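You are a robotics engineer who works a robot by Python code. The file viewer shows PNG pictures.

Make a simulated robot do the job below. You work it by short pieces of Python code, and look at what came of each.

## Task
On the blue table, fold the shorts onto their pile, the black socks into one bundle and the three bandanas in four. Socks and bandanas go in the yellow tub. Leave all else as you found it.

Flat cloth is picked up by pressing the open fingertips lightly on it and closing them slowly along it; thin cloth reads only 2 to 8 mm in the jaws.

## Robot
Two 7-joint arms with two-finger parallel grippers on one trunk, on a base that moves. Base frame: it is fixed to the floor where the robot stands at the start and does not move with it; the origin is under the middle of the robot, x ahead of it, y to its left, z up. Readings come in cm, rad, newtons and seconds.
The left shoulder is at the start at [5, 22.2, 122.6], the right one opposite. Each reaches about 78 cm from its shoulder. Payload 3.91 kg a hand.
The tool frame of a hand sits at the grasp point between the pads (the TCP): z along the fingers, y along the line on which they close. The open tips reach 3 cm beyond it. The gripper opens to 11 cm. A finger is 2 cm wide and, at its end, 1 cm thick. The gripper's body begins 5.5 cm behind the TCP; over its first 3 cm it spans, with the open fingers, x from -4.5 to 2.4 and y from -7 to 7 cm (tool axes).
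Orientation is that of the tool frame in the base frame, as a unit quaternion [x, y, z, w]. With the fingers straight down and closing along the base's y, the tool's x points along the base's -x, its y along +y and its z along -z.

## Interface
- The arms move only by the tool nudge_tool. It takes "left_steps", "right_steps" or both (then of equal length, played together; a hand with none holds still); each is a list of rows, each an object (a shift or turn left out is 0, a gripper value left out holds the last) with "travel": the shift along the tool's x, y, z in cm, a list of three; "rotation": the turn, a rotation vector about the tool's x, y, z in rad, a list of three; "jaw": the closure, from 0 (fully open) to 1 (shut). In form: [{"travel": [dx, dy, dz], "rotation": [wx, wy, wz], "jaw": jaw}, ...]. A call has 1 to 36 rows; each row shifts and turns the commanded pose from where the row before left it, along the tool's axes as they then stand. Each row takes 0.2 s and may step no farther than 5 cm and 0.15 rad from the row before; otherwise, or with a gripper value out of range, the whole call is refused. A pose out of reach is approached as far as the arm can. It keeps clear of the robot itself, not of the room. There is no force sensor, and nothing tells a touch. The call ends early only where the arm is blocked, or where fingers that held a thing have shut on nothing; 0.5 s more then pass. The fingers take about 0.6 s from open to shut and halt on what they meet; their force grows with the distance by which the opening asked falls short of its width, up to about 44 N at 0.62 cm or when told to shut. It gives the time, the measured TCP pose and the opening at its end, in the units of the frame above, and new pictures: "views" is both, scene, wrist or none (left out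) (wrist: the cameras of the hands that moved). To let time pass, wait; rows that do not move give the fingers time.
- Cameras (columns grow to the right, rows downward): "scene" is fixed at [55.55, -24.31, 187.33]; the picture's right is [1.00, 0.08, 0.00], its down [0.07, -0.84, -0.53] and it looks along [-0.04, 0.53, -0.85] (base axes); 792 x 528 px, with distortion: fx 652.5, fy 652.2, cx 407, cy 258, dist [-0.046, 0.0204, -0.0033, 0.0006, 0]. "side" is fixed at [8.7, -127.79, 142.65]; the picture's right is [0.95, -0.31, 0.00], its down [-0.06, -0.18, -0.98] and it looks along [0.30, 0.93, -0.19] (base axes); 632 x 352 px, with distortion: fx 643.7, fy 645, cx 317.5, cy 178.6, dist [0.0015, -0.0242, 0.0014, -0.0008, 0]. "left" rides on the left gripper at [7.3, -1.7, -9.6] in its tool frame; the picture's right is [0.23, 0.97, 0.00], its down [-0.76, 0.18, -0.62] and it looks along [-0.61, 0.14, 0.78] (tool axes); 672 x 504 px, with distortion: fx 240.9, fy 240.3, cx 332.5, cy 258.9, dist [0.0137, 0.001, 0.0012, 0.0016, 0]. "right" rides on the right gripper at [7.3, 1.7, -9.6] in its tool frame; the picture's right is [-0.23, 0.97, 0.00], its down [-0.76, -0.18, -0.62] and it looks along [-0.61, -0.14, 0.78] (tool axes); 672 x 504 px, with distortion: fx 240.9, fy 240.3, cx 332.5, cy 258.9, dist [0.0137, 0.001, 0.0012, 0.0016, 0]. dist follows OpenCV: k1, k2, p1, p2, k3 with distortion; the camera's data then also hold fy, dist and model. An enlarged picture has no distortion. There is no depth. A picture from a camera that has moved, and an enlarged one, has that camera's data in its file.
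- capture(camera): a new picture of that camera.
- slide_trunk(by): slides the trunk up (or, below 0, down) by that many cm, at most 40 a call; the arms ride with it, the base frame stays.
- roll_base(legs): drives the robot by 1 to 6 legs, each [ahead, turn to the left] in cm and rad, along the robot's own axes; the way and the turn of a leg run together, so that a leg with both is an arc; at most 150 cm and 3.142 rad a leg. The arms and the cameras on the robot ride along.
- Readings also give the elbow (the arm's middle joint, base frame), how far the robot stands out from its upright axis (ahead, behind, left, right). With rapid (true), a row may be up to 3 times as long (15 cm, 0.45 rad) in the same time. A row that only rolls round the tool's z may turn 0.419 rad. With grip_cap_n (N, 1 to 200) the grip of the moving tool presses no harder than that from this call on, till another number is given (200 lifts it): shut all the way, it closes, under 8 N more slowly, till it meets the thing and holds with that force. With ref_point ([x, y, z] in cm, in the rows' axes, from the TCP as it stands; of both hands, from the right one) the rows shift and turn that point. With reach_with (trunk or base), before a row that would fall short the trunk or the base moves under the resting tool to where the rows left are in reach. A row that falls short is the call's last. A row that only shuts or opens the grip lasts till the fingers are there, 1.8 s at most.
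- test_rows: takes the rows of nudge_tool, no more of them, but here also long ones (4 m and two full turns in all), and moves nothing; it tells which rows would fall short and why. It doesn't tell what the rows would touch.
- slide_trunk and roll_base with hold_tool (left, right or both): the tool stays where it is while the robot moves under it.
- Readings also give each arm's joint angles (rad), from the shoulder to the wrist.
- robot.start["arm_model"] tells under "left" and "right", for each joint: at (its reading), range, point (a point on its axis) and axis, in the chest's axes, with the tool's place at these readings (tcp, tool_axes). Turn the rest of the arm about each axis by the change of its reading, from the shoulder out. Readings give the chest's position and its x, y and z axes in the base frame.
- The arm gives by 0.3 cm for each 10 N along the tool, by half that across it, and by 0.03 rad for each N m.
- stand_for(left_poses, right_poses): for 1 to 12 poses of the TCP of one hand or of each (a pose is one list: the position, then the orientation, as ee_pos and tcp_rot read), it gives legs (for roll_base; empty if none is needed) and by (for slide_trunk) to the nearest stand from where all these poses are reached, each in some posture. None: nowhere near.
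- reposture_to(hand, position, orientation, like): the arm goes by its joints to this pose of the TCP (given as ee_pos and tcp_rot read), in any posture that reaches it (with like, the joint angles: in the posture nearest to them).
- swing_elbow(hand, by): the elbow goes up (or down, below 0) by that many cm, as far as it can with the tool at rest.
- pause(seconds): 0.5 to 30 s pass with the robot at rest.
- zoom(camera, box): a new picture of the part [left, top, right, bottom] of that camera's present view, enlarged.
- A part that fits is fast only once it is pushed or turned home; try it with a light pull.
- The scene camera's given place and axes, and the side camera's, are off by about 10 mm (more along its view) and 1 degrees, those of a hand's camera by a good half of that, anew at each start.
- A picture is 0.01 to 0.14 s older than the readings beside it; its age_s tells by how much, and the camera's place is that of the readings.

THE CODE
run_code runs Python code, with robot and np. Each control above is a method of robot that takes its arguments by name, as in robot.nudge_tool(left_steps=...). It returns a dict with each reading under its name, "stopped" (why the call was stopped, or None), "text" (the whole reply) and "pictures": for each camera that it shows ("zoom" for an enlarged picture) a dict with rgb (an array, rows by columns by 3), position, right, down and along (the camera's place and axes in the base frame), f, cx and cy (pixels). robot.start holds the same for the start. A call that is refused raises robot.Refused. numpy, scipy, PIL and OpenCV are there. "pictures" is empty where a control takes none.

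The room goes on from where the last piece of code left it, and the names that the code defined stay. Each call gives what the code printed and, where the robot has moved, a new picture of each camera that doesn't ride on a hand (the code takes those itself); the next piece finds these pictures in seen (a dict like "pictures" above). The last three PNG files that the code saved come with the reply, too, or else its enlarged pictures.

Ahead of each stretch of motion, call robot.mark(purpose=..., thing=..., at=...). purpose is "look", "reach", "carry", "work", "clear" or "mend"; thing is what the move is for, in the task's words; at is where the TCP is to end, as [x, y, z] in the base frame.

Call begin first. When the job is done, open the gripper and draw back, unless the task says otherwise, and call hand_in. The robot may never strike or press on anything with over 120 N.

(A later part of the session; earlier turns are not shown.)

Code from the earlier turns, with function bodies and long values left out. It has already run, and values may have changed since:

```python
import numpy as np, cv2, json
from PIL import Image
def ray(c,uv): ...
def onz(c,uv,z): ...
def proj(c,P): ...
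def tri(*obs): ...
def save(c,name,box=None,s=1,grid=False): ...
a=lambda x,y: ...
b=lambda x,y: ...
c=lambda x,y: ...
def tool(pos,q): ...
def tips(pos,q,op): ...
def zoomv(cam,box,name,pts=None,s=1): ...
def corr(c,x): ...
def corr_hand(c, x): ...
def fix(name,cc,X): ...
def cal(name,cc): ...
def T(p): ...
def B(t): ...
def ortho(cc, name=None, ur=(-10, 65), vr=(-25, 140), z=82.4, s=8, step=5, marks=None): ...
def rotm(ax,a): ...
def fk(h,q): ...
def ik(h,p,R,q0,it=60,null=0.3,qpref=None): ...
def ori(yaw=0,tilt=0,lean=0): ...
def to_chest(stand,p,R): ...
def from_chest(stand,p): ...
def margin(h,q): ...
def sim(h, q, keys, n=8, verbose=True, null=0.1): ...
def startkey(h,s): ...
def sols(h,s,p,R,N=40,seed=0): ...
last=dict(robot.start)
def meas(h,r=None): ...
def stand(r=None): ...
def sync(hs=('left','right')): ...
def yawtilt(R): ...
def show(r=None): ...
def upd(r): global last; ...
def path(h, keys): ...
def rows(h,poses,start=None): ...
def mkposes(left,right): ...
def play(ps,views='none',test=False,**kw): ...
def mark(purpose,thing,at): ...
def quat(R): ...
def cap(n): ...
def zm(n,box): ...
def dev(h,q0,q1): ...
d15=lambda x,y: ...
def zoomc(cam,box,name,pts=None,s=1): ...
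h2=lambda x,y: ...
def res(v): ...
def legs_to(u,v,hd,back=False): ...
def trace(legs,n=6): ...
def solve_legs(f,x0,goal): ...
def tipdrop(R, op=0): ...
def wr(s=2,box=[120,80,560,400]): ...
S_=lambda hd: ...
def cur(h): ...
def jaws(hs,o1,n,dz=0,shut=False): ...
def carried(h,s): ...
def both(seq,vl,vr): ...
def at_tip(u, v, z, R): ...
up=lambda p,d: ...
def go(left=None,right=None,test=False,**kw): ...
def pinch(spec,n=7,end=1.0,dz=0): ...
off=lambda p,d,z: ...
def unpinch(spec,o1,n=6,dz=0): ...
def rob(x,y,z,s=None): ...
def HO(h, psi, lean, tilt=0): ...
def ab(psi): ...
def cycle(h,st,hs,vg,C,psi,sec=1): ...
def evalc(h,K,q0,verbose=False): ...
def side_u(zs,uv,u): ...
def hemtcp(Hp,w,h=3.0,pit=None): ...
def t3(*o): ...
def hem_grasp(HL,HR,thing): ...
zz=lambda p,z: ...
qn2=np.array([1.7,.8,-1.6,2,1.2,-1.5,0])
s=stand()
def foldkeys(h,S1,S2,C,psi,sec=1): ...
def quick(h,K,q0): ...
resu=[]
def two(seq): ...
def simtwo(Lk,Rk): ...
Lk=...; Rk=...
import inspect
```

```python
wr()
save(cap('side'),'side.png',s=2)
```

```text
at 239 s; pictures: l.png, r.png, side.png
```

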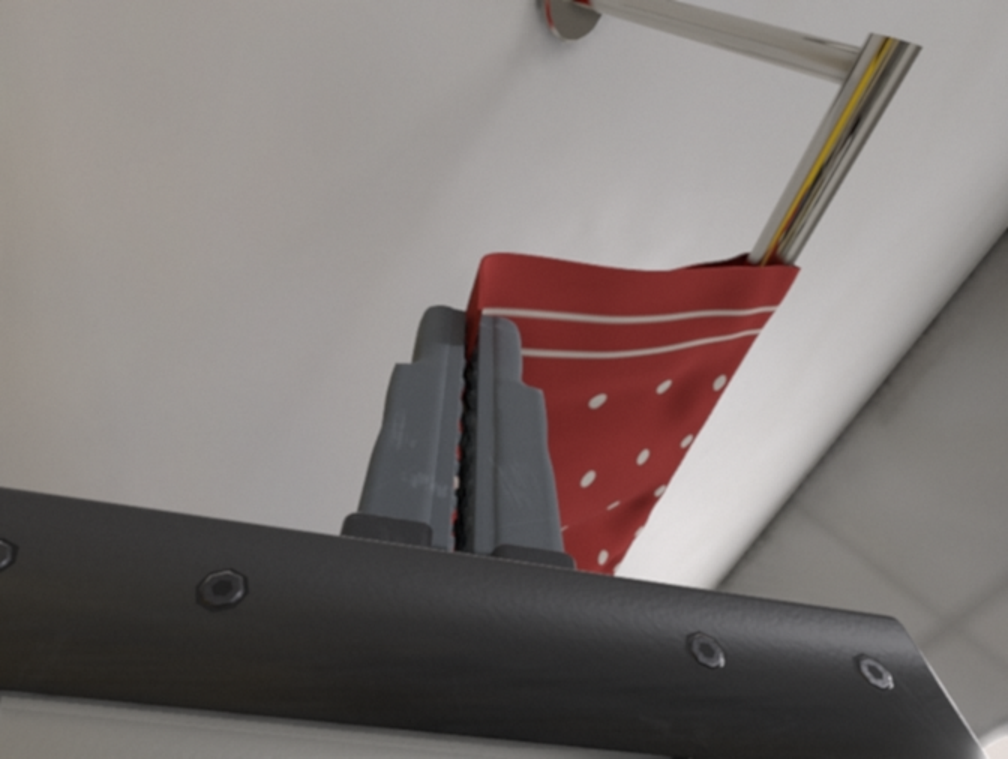

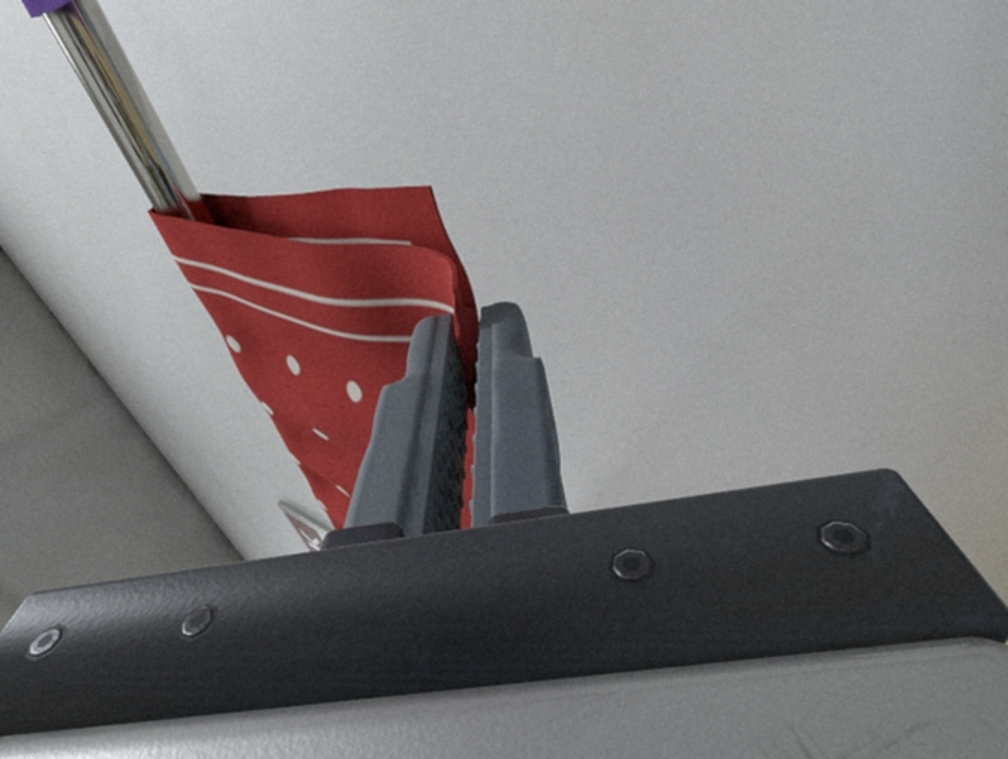

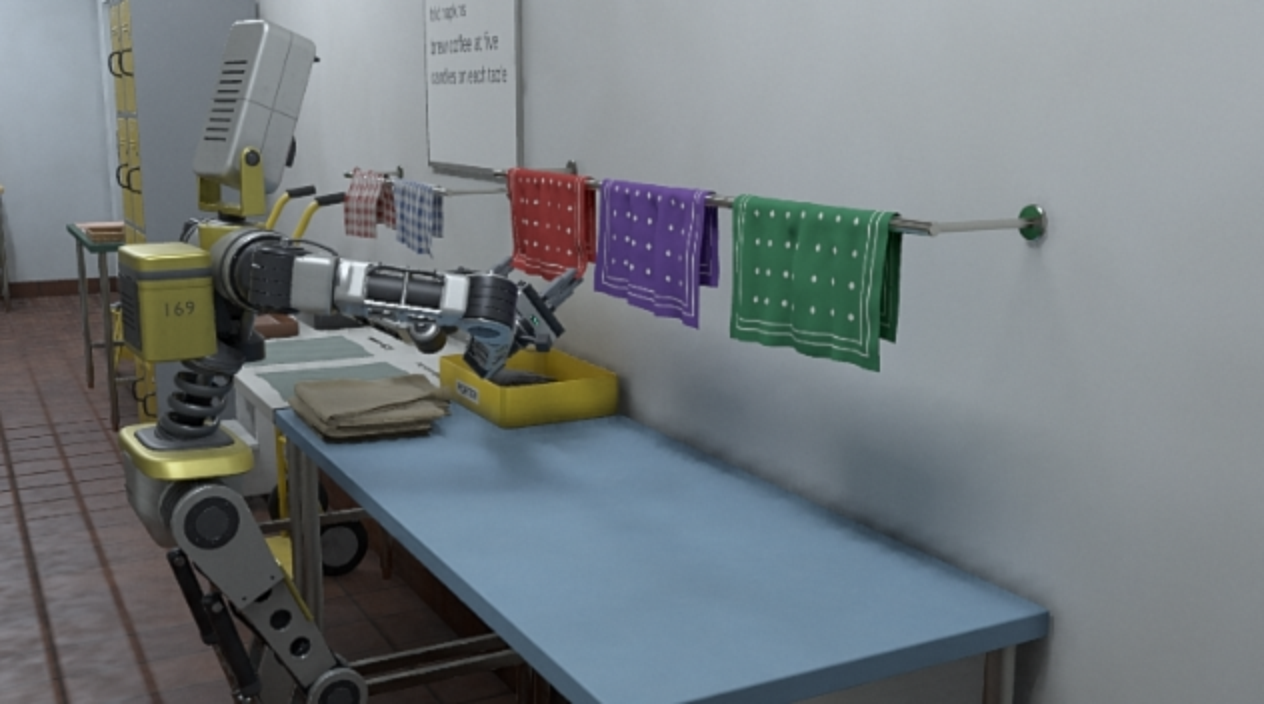

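```python
mark('carry','red bandana',Rk[-1][1])
go(Lk,Rk); show()
```

```text
left at [ 23.84 107.34 119.96] ytl [-93.   0.  40.] open 0.19 d [ 0.03  0.01 -0.04] q [ 1.92  0.76 -1.26  2.1   1.41 -1.68 -0.38] elb [  5. 134. 124.]
right at [ 22.17  76.62 119.97] ytl [ 87.  -0. -40.] open 0.27 d [-0.02 -0.05 -0.03] q [ 2.05  0.84 -1.33  2.23  1.48 -1.8  -0.11] elb [  8.  50. 126.]
stand [-18.1  91.1   3.7 116.1] t 243.8 out [46.0, 29.0, 48.0, 50.0]
at 244 s; pictures: scene, side
```

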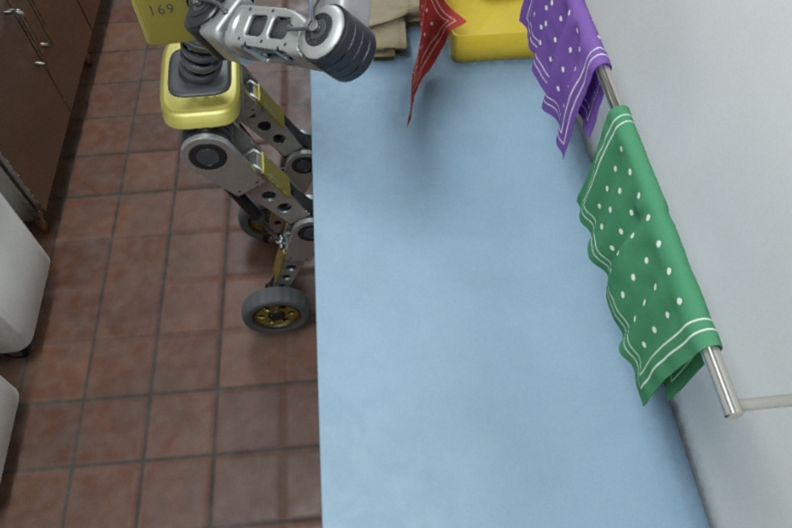

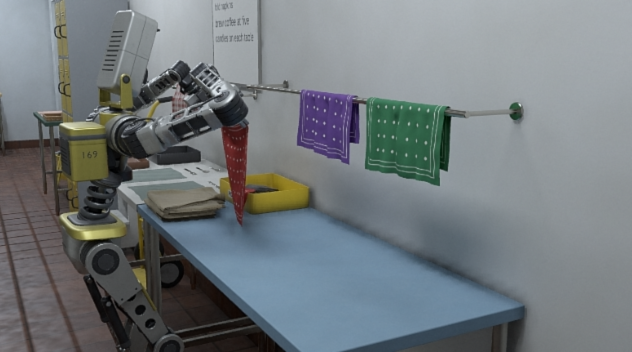

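```python
zoomc('side',[130,60,330,240],'a.png')
zoomc('scene',[330,0,550,146],'b.png')
c=cap('left'); d=cap('right')
Image.fromarray(np.hstack([c['rgb'],d['rgb']])).save('c.png')
```

```text
at 246 s; pictures: a.png, b.png, c.png
```

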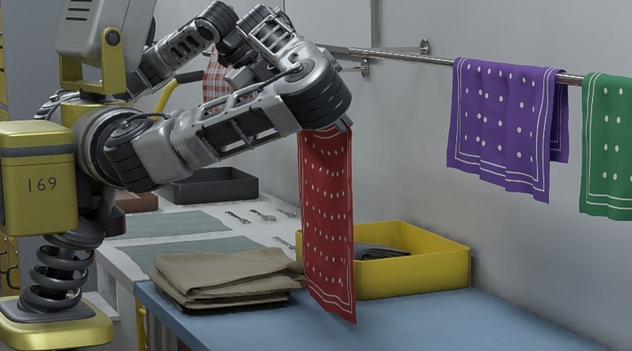

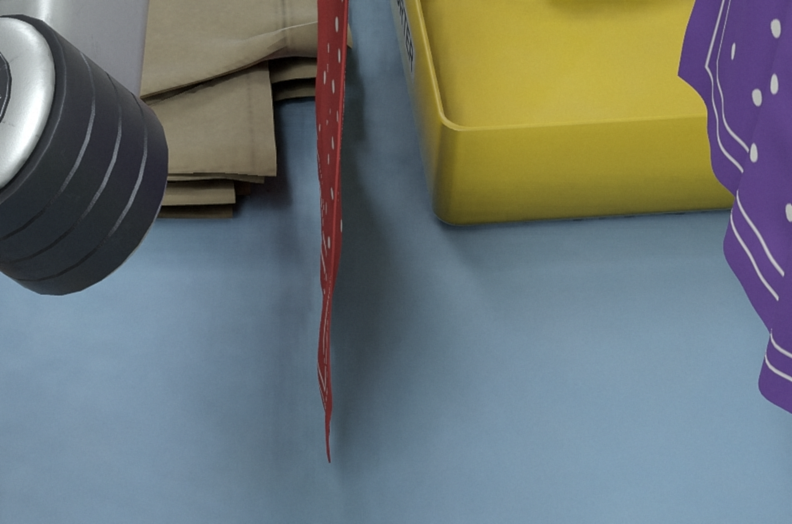

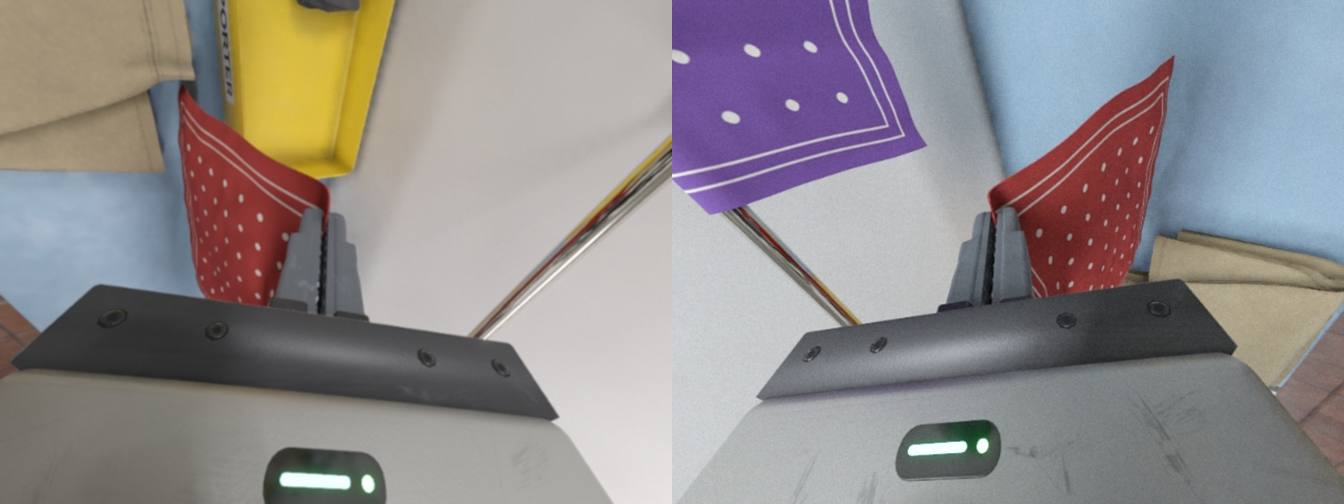

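```python
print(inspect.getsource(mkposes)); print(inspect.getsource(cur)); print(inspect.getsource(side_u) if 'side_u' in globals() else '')
cl=cap('left');cr=cap('right')
zs=cal('scene',robot.zoom(camera='scene',box=[330,0,550,146])['pictures']['zoom'])
zd=cal('side',robot.zoom(camera='side',box=[130,60,330,240])['pictures']['zoom'])
print('R corner',t3((zs,(329,462)),(zd,(356,324)),(cr,(1174-672,56))))
s1=(-18.1,91.1,-12,116.1)
psi=-22;a_,b_=ab(psi);C=np.array([30,72,0.]);F=C-8.7*a_
seq=[(1,F-6*a_,118.5,psi,40,30.7,0),(1,F+3*a_,114,psi,40,30.7,0),(1,F+17*a_,98.5,psi,40,30.7,0),(1,F,86,psi,38,30.7,0)]
Lk,Rk=two(seq)
for h,K in(('left',Lk),('right',Rk)):
    sim(h,last[h+'_joint angles'],[carried(h,s1)]+[(s1,k[1],k[2]) for k in K],null=.03)
```

```text
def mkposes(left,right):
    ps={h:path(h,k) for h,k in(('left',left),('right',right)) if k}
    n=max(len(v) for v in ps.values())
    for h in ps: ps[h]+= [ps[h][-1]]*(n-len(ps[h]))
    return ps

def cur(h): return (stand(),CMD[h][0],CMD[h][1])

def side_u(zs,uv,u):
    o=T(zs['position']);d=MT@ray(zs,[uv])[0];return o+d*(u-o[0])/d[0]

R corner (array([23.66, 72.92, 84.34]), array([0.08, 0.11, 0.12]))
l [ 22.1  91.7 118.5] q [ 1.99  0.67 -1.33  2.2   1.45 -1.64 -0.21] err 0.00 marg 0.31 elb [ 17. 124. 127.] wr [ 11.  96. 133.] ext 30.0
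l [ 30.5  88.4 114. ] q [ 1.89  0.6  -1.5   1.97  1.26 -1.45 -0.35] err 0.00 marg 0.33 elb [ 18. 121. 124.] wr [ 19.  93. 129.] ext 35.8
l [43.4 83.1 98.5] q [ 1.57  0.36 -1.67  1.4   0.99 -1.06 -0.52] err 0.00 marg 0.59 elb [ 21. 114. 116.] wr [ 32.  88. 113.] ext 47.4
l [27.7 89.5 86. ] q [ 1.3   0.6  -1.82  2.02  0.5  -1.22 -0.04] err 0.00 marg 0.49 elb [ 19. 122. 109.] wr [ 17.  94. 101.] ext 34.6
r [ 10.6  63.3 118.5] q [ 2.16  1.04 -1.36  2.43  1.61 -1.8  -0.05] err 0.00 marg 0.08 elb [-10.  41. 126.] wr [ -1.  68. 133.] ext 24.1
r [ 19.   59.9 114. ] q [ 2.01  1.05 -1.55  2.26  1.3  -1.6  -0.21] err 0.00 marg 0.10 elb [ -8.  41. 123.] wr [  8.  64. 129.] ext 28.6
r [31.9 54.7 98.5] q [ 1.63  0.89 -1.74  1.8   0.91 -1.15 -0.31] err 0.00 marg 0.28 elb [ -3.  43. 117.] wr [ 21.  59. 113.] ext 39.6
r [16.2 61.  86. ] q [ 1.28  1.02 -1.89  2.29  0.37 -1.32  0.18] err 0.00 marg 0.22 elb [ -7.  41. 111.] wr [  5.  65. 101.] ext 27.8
at 246 s; pictures: 295_zoom.png, 296_zoom.png
```

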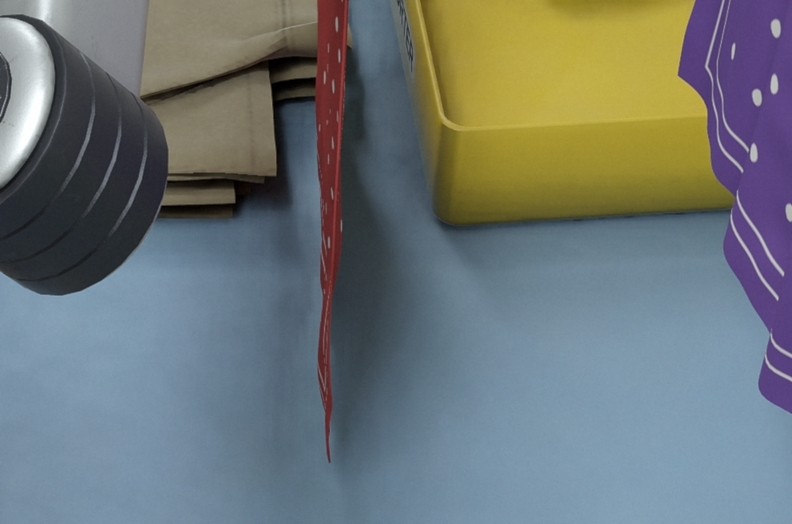

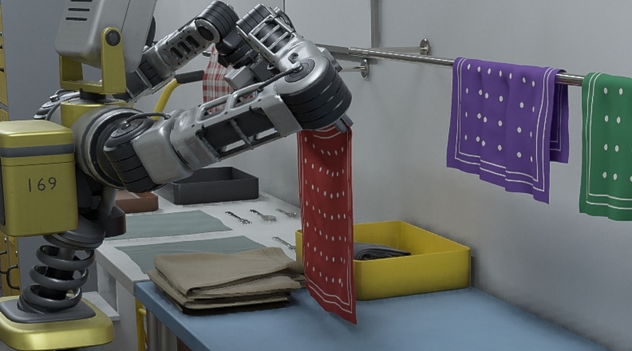

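```python
psi=-22;a_,b_=ab(psi);C=np.array([30,72,0.]);F=C-8.7*a_
mark('carry','red bandana',carried('right',s1)[1])
upd(robot.roll_base(legs=[[0,float(np.radians(-12-stand()[2]))]]));sync();show()
Lk,Rk=two([(1.2,F-5.5*a_,118.6,psi,40,30.7,0),(1.0,F+1.5*a_,116.3,psi,40,30.7,0),(0.9,F+8*a_,112,psi,40,30.7,0),(1.6,F+17.5*a_,99,psi,40,30.7,0)])
mark('work','red bandana',Rk[-1][1])
go(Lk,Rk);show()
```

```text
left at [ 26.63  95.34 119.94] ytl [-109.   -0.   40.] open 0.19 d [0. 0. 0.] q [ 1.92  0.76 -1.26  2.1   1.41 -1.68 -0.38] elb [ 16. 126. 124.]
right at [ 16.71  66.31 119.94] ytl [ 71.  -0. -40.] open 0.27 d [0. 0. 0.] q [ 2.05  0.84 -1.33  2.23  1.48 -1.8  -0.11] elb [ -4.  44. 126.]
stand [-18.1  91.5 -11.7 116.2] t 247.8 out [46.0, 29.0, 48.0, 50.0]
left at [43.87 82.89 98.99] ytl [-112.   -0.   40.] open 0.19 d [-0.04 -0.05 -0.01] q [ 1.52  0.34 -1.58  1.37  0.95 -1.1  -0.58] elb [ 21. 114. 115.]
right at [32.46 54.52 98.98] ytl [ 68.  -0. -40.] open 0.27 d [ 0.05  0.05 -0.02] q [ 1.57  0.89 -1.66  1.78  0.9  -1.18 -0.35] elb [ -2.  43. 116.]
stand [-18.1  91.5 -11.7 116.2] t 253.2 out [65.0, 29.0, 36.0, 51.0]
at 253 s; pictures: scene, side
```

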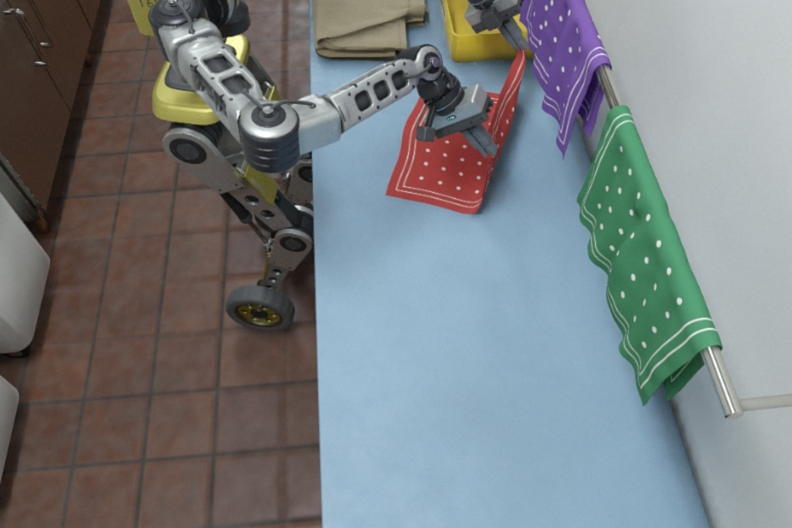

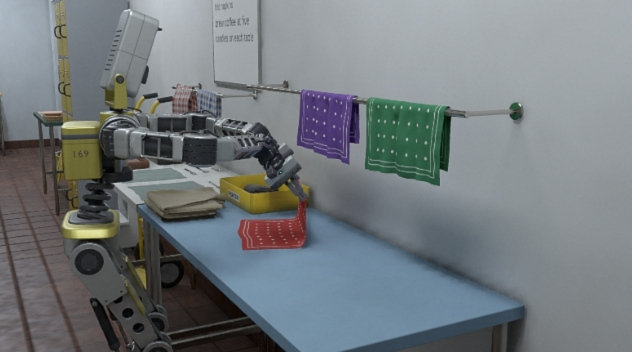

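```python
cl=cap('left');cr=cap('right');cs=cap('scene')
kw=dict(ur=(5,52),vr=(45,100),z=82.25,s=14,step=5)
A=ortho(cl,**kw);Bq=ortho(cr,**kw)
Image.fromarray(np.hstack([A,Bq])).save('a.png')
zs=cal('scene',robot.zoom(camera='scene',box=[360,40,560,230])['pictures']['zoom'])
ortho(zs,'b.png',**kw)
zoomc('side',[210,160,340,265],'c.png',s=2)
```

```text
at 253 s; pictures: a.png, b.png, c.png
```

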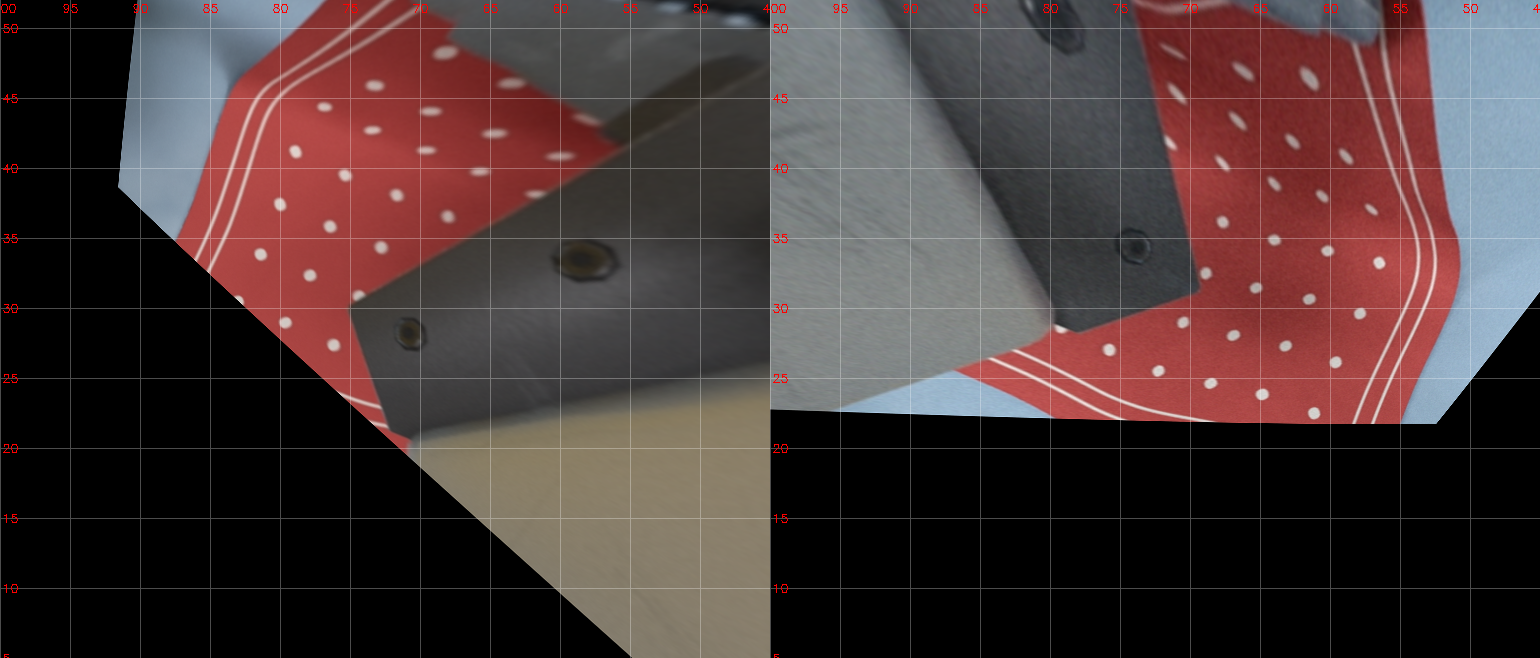

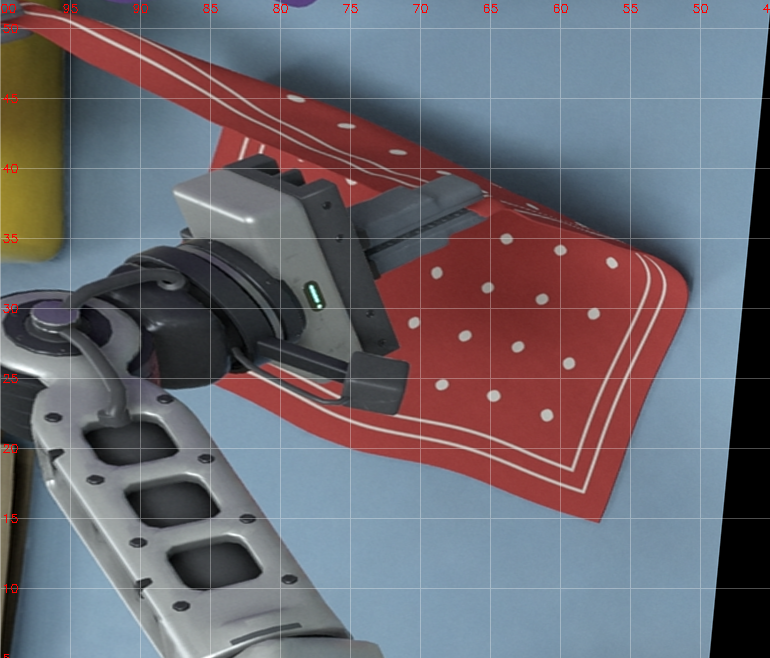

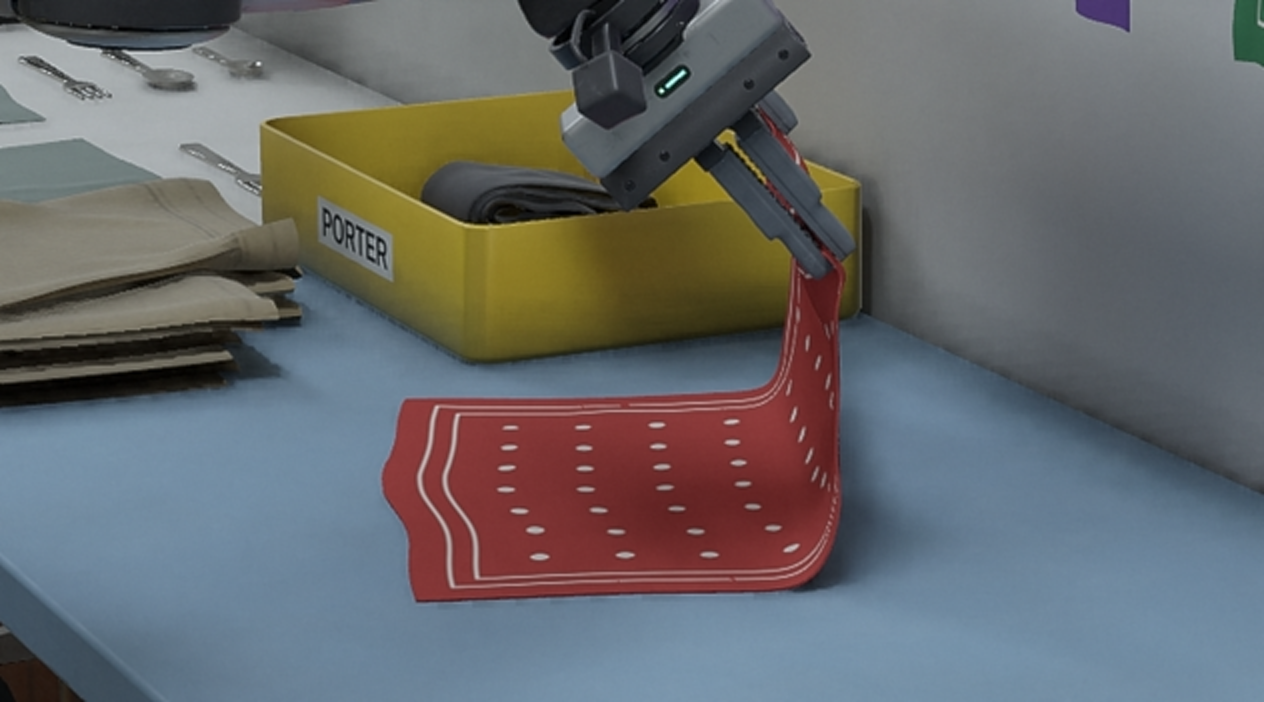

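```python
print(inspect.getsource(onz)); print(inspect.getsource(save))
zd=cal('side',robot.zoom(camera='side',box=[210,160,340,265])['pictures']['zoom'])
for uv in[(405,400),(417,601),(436,406),(452,588)]:
    p=T(onz(zd,[h2(uv)],82.25))[0] if T(onz(zd,[h2(uv)],82.25)).ndim>1 else T(onz(zd,[h2(uv)],82.25))
    print(uv,p,'a,b',(p-F)@a_,(p-F)@b_)
wr(box=[220,120,460,300])
zoomc('scene',[455,15,555,165],'c.png',s=1.5)
```

```text
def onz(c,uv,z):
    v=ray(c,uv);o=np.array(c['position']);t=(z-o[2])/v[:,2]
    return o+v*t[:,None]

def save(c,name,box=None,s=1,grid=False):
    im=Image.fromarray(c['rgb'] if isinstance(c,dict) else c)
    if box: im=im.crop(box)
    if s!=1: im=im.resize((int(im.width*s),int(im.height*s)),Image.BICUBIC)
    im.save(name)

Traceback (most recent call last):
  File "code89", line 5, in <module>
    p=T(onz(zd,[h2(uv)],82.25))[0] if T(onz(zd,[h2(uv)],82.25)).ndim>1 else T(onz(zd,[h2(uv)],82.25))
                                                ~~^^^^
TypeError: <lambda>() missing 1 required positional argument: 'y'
at 253 s; pictures: 306_zoom.png
```

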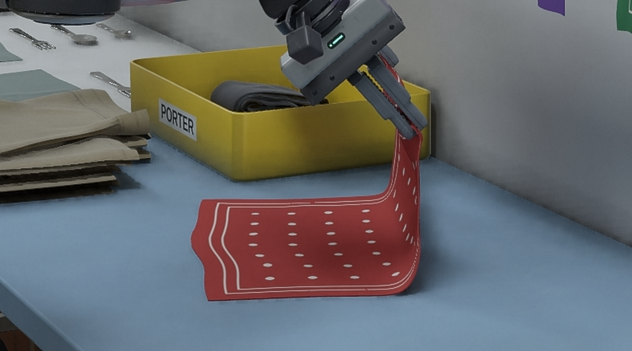

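```python
for uv in[(405,400),(417,601),(436,406),(452,588)]:
    p=T(onz(zd,[h2(*uv)],82.25)[0])
    print(uv,p,'a,b',(p-F)@a_,(p-F)@b_)
wr(box=[220,120,460,300])
r_=zoomc('scene',[455,15,555,165],'c.png',s=1.5)
```

```text
(405, 400) [26.92 89.47 82.25] a,b -0.7040767751616923 15.046762384260981
(417, 601) [14.36 56.52 82.25] a,b -0.0009741568390675801 -20.206499249642537
(436, 406) [27.91 87.57 82.25] a,b 0.9356482933797466 13.651151338516101
(452, 588) [16.51 57.59 82.25] a,b 1.5890391032285953 -18.416265470115107
at 253 s; pictures: l.png, r.png, c.png
```

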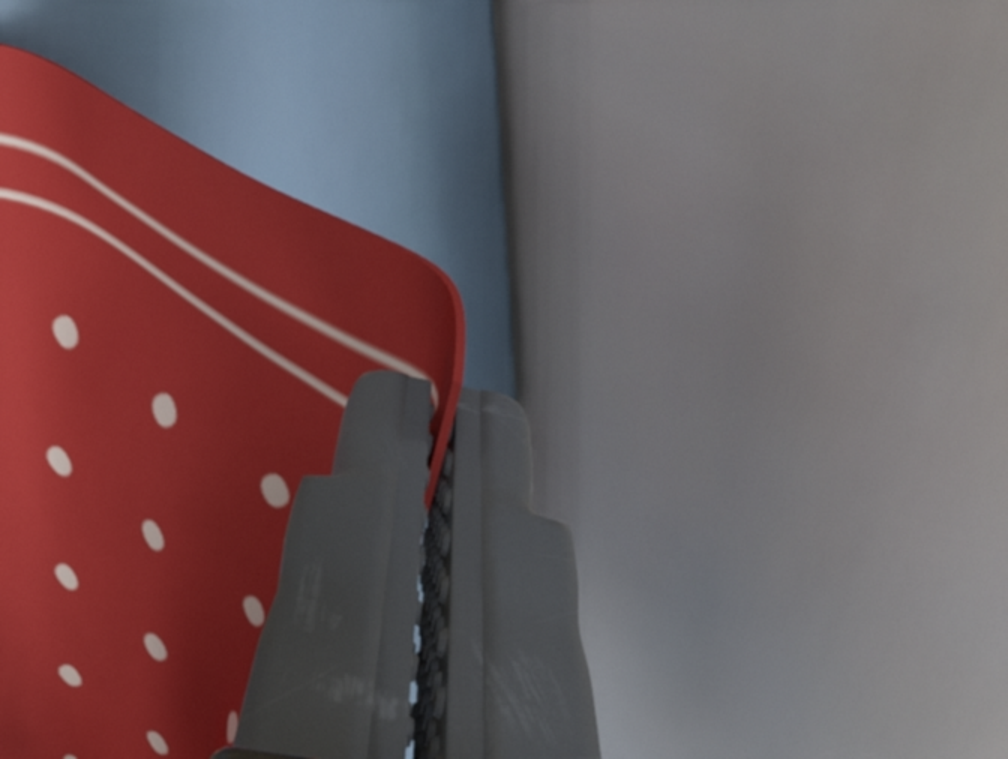

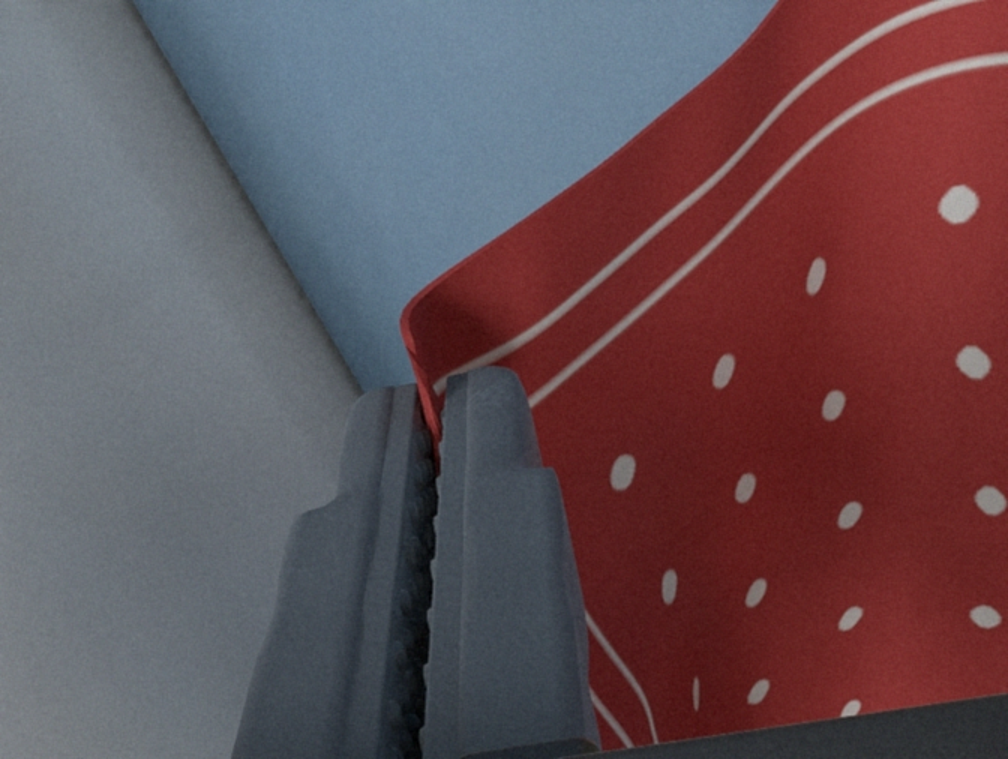

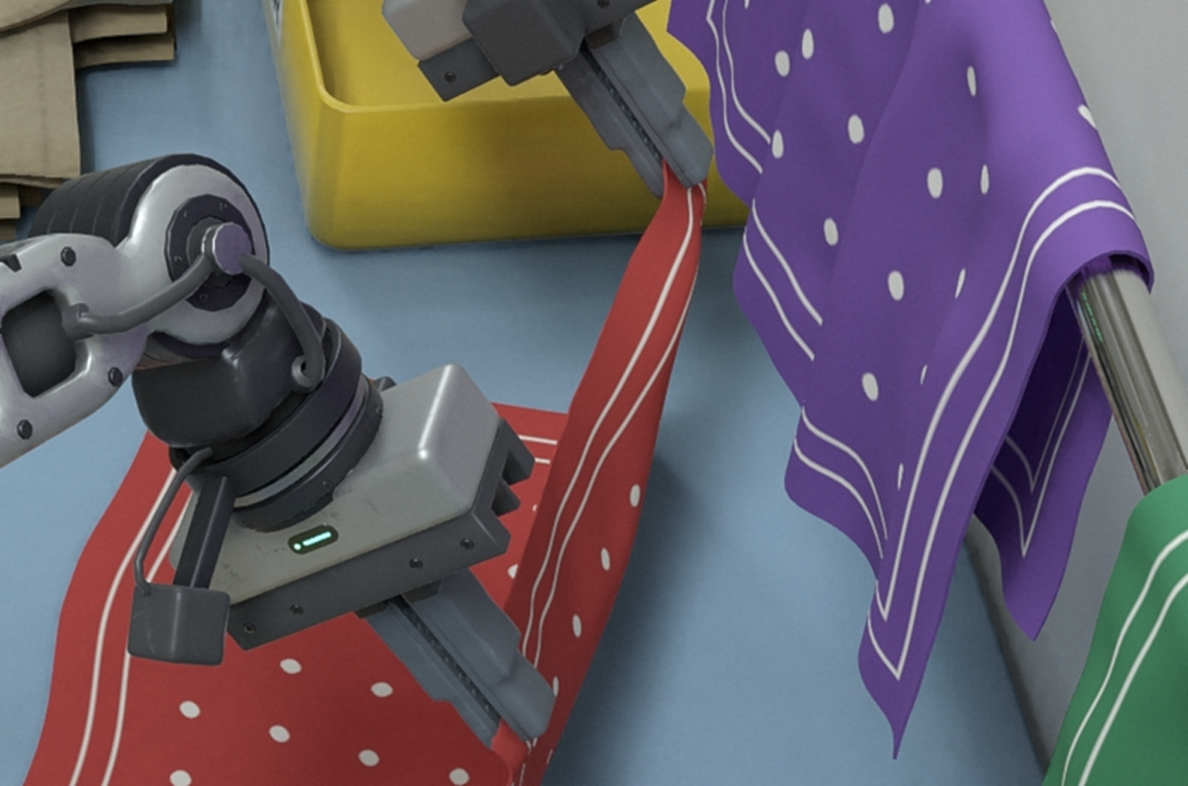

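```python
E=F-0.3*a_-1.95*b_;p1=-20.8;a1,b1=ab(p1)
Lk,Rk=two([(0.8,E+12*a1+1.0*b1,98.5,p1-.6,40,30.8,0),(0.8,E+6*a1+.3*b1,93.8,p1,41,30.9,0),(0.7,E+1.6*a1,88.7,p1,42,31,0),(0.7,E,85.7,p1,42,31,0)])
mark('work','red bandana',Rk[-1][1])
go(Lk,Rk);show()
wr(box=[160,60,520,330])
r_=zoomc('side',[210,160,340,265],'c.png',s=2)
```

```text
left at [26.35 88.05 85.66] ytl [-111.   -0.   42.] open 0.19 d [-0.08 -0.01 -0.04] q [ 1.22  0.55 -1.79  2.03  0.36 -1.31  0.03] elb [ 18. 120. 107.]
right at [15.45 59.05 85.73] ytl [ 69.   0. -42.] open 0.27 d [ 0.03 -0.02  0.03] q [ 1.2   1.12 -1.87  2.31  0.23 -1.26  0.16] elb [-10.  40. 110.]
stand [-18.1  91.5 -11.7 116.2] t 256.8 out [47.0, 29.0, 42.0, 54.0]
at 257 s; pictures: scene, side, l.png, r.png, c.png
```

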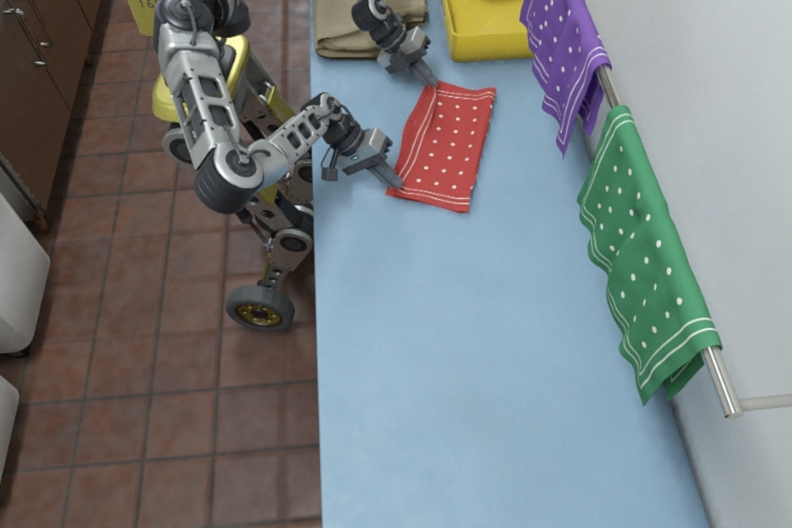

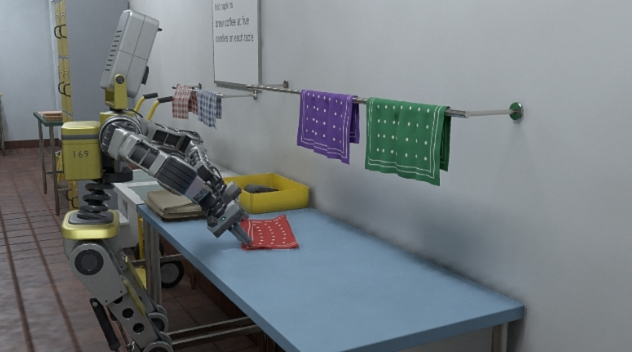

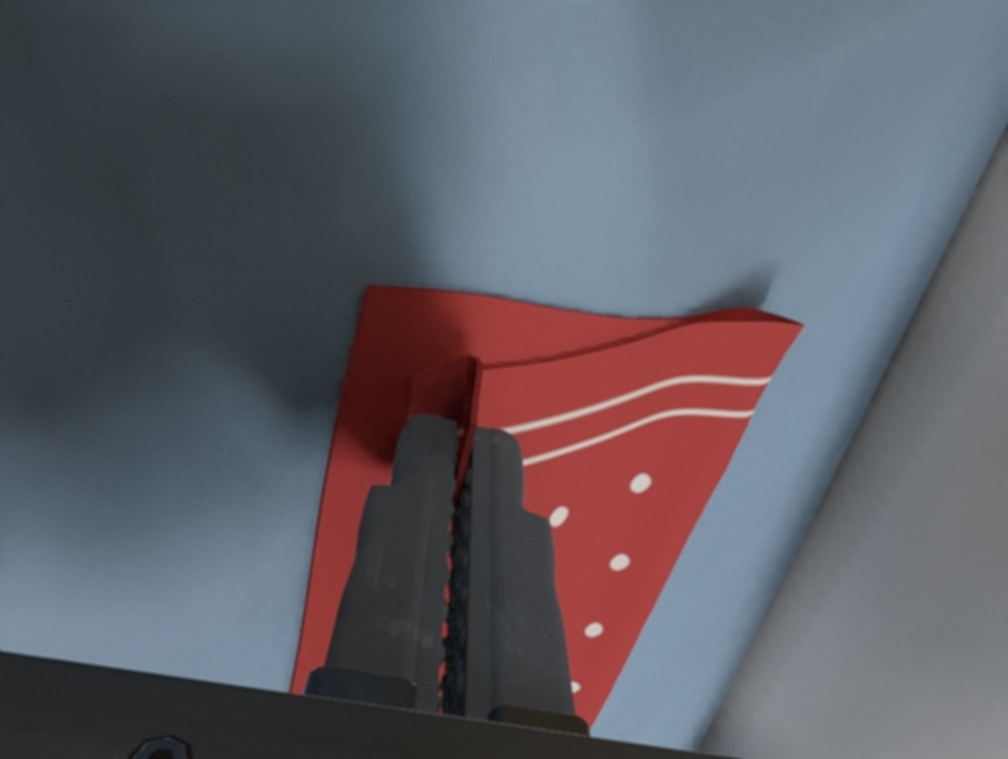

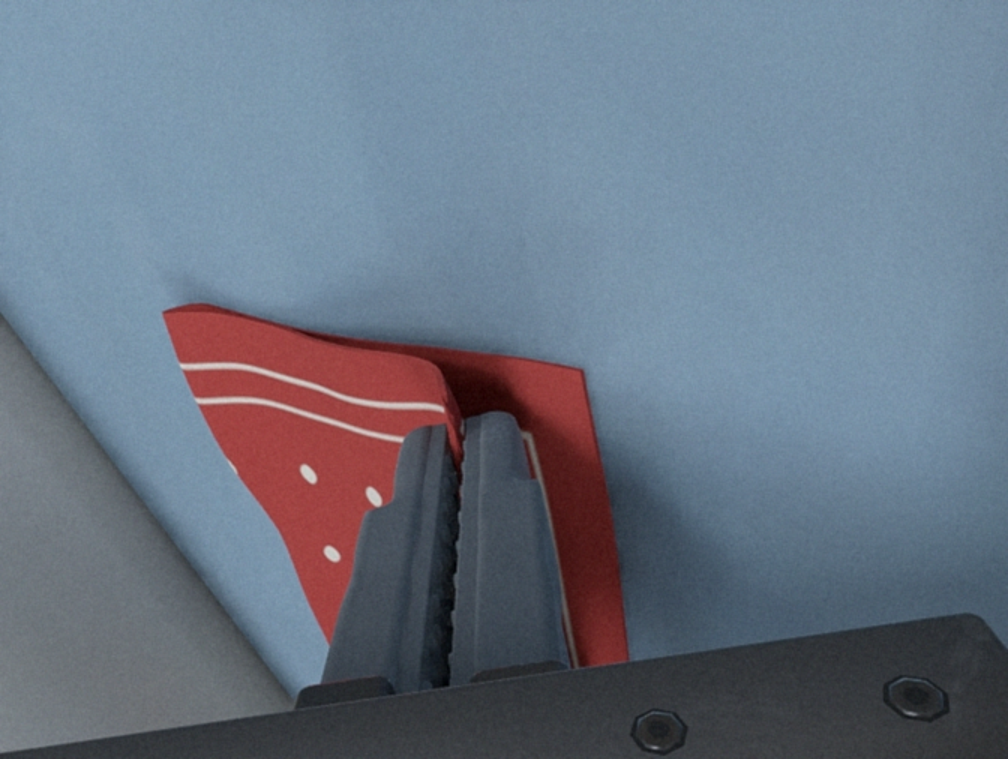

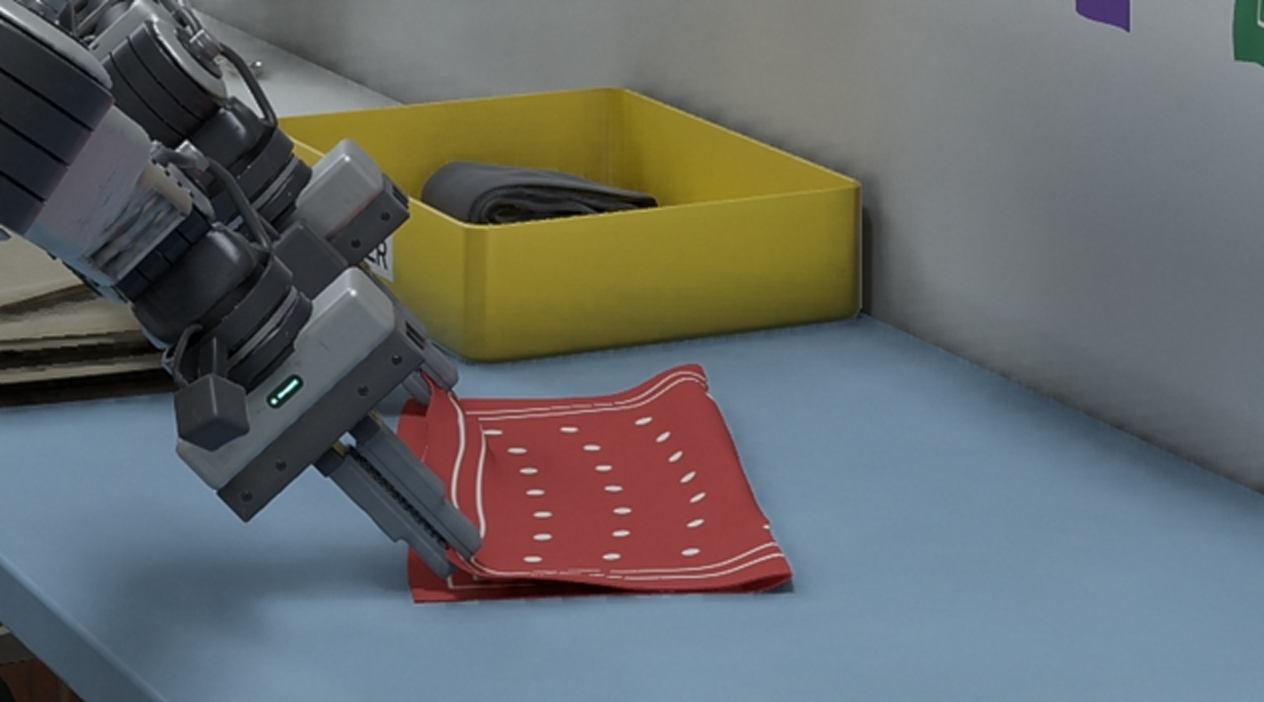

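```python
zl=cal('left',robot.zoom(camera='left',box=[160,60,520,330])['pictures']['zoom'])
zr=cal('right',robot.zoom(camera='right',box=[160,60,520,330])['pictures']['zoom'])
for z_,uv in[(zl,(368,286)),(zl,(802,324)),(zr,(583,370)),(zr,(163,312))]:
    p=T(onz(z_,[d15(*uv)],82.25)[0]);print(p,(p-E)@a1,(p-E)@b1)
r_=zoomc('scene',[400,60,470,130],'a.png',s=1.5)
r_=zoomc('scene',[370,160,440,220],'b.png',s=1.5)
r_=zoomc('left',[270,150,380,250],'c.png',s=1.5)
```

```text
[27.65 91.26 82.25] 0.007360864086232789 18.930912942023525
[45.22 82.4  82.25] 19.578741314334966 16.887719452275874
[14.12 57.52 82.25] -0.6581685082503772 -17.41662294596096
[31.16 51.12 82.25] 17.538632276708984 -17.348027716810883
at 257 s; pictures: a.png, b.png, c.png
```

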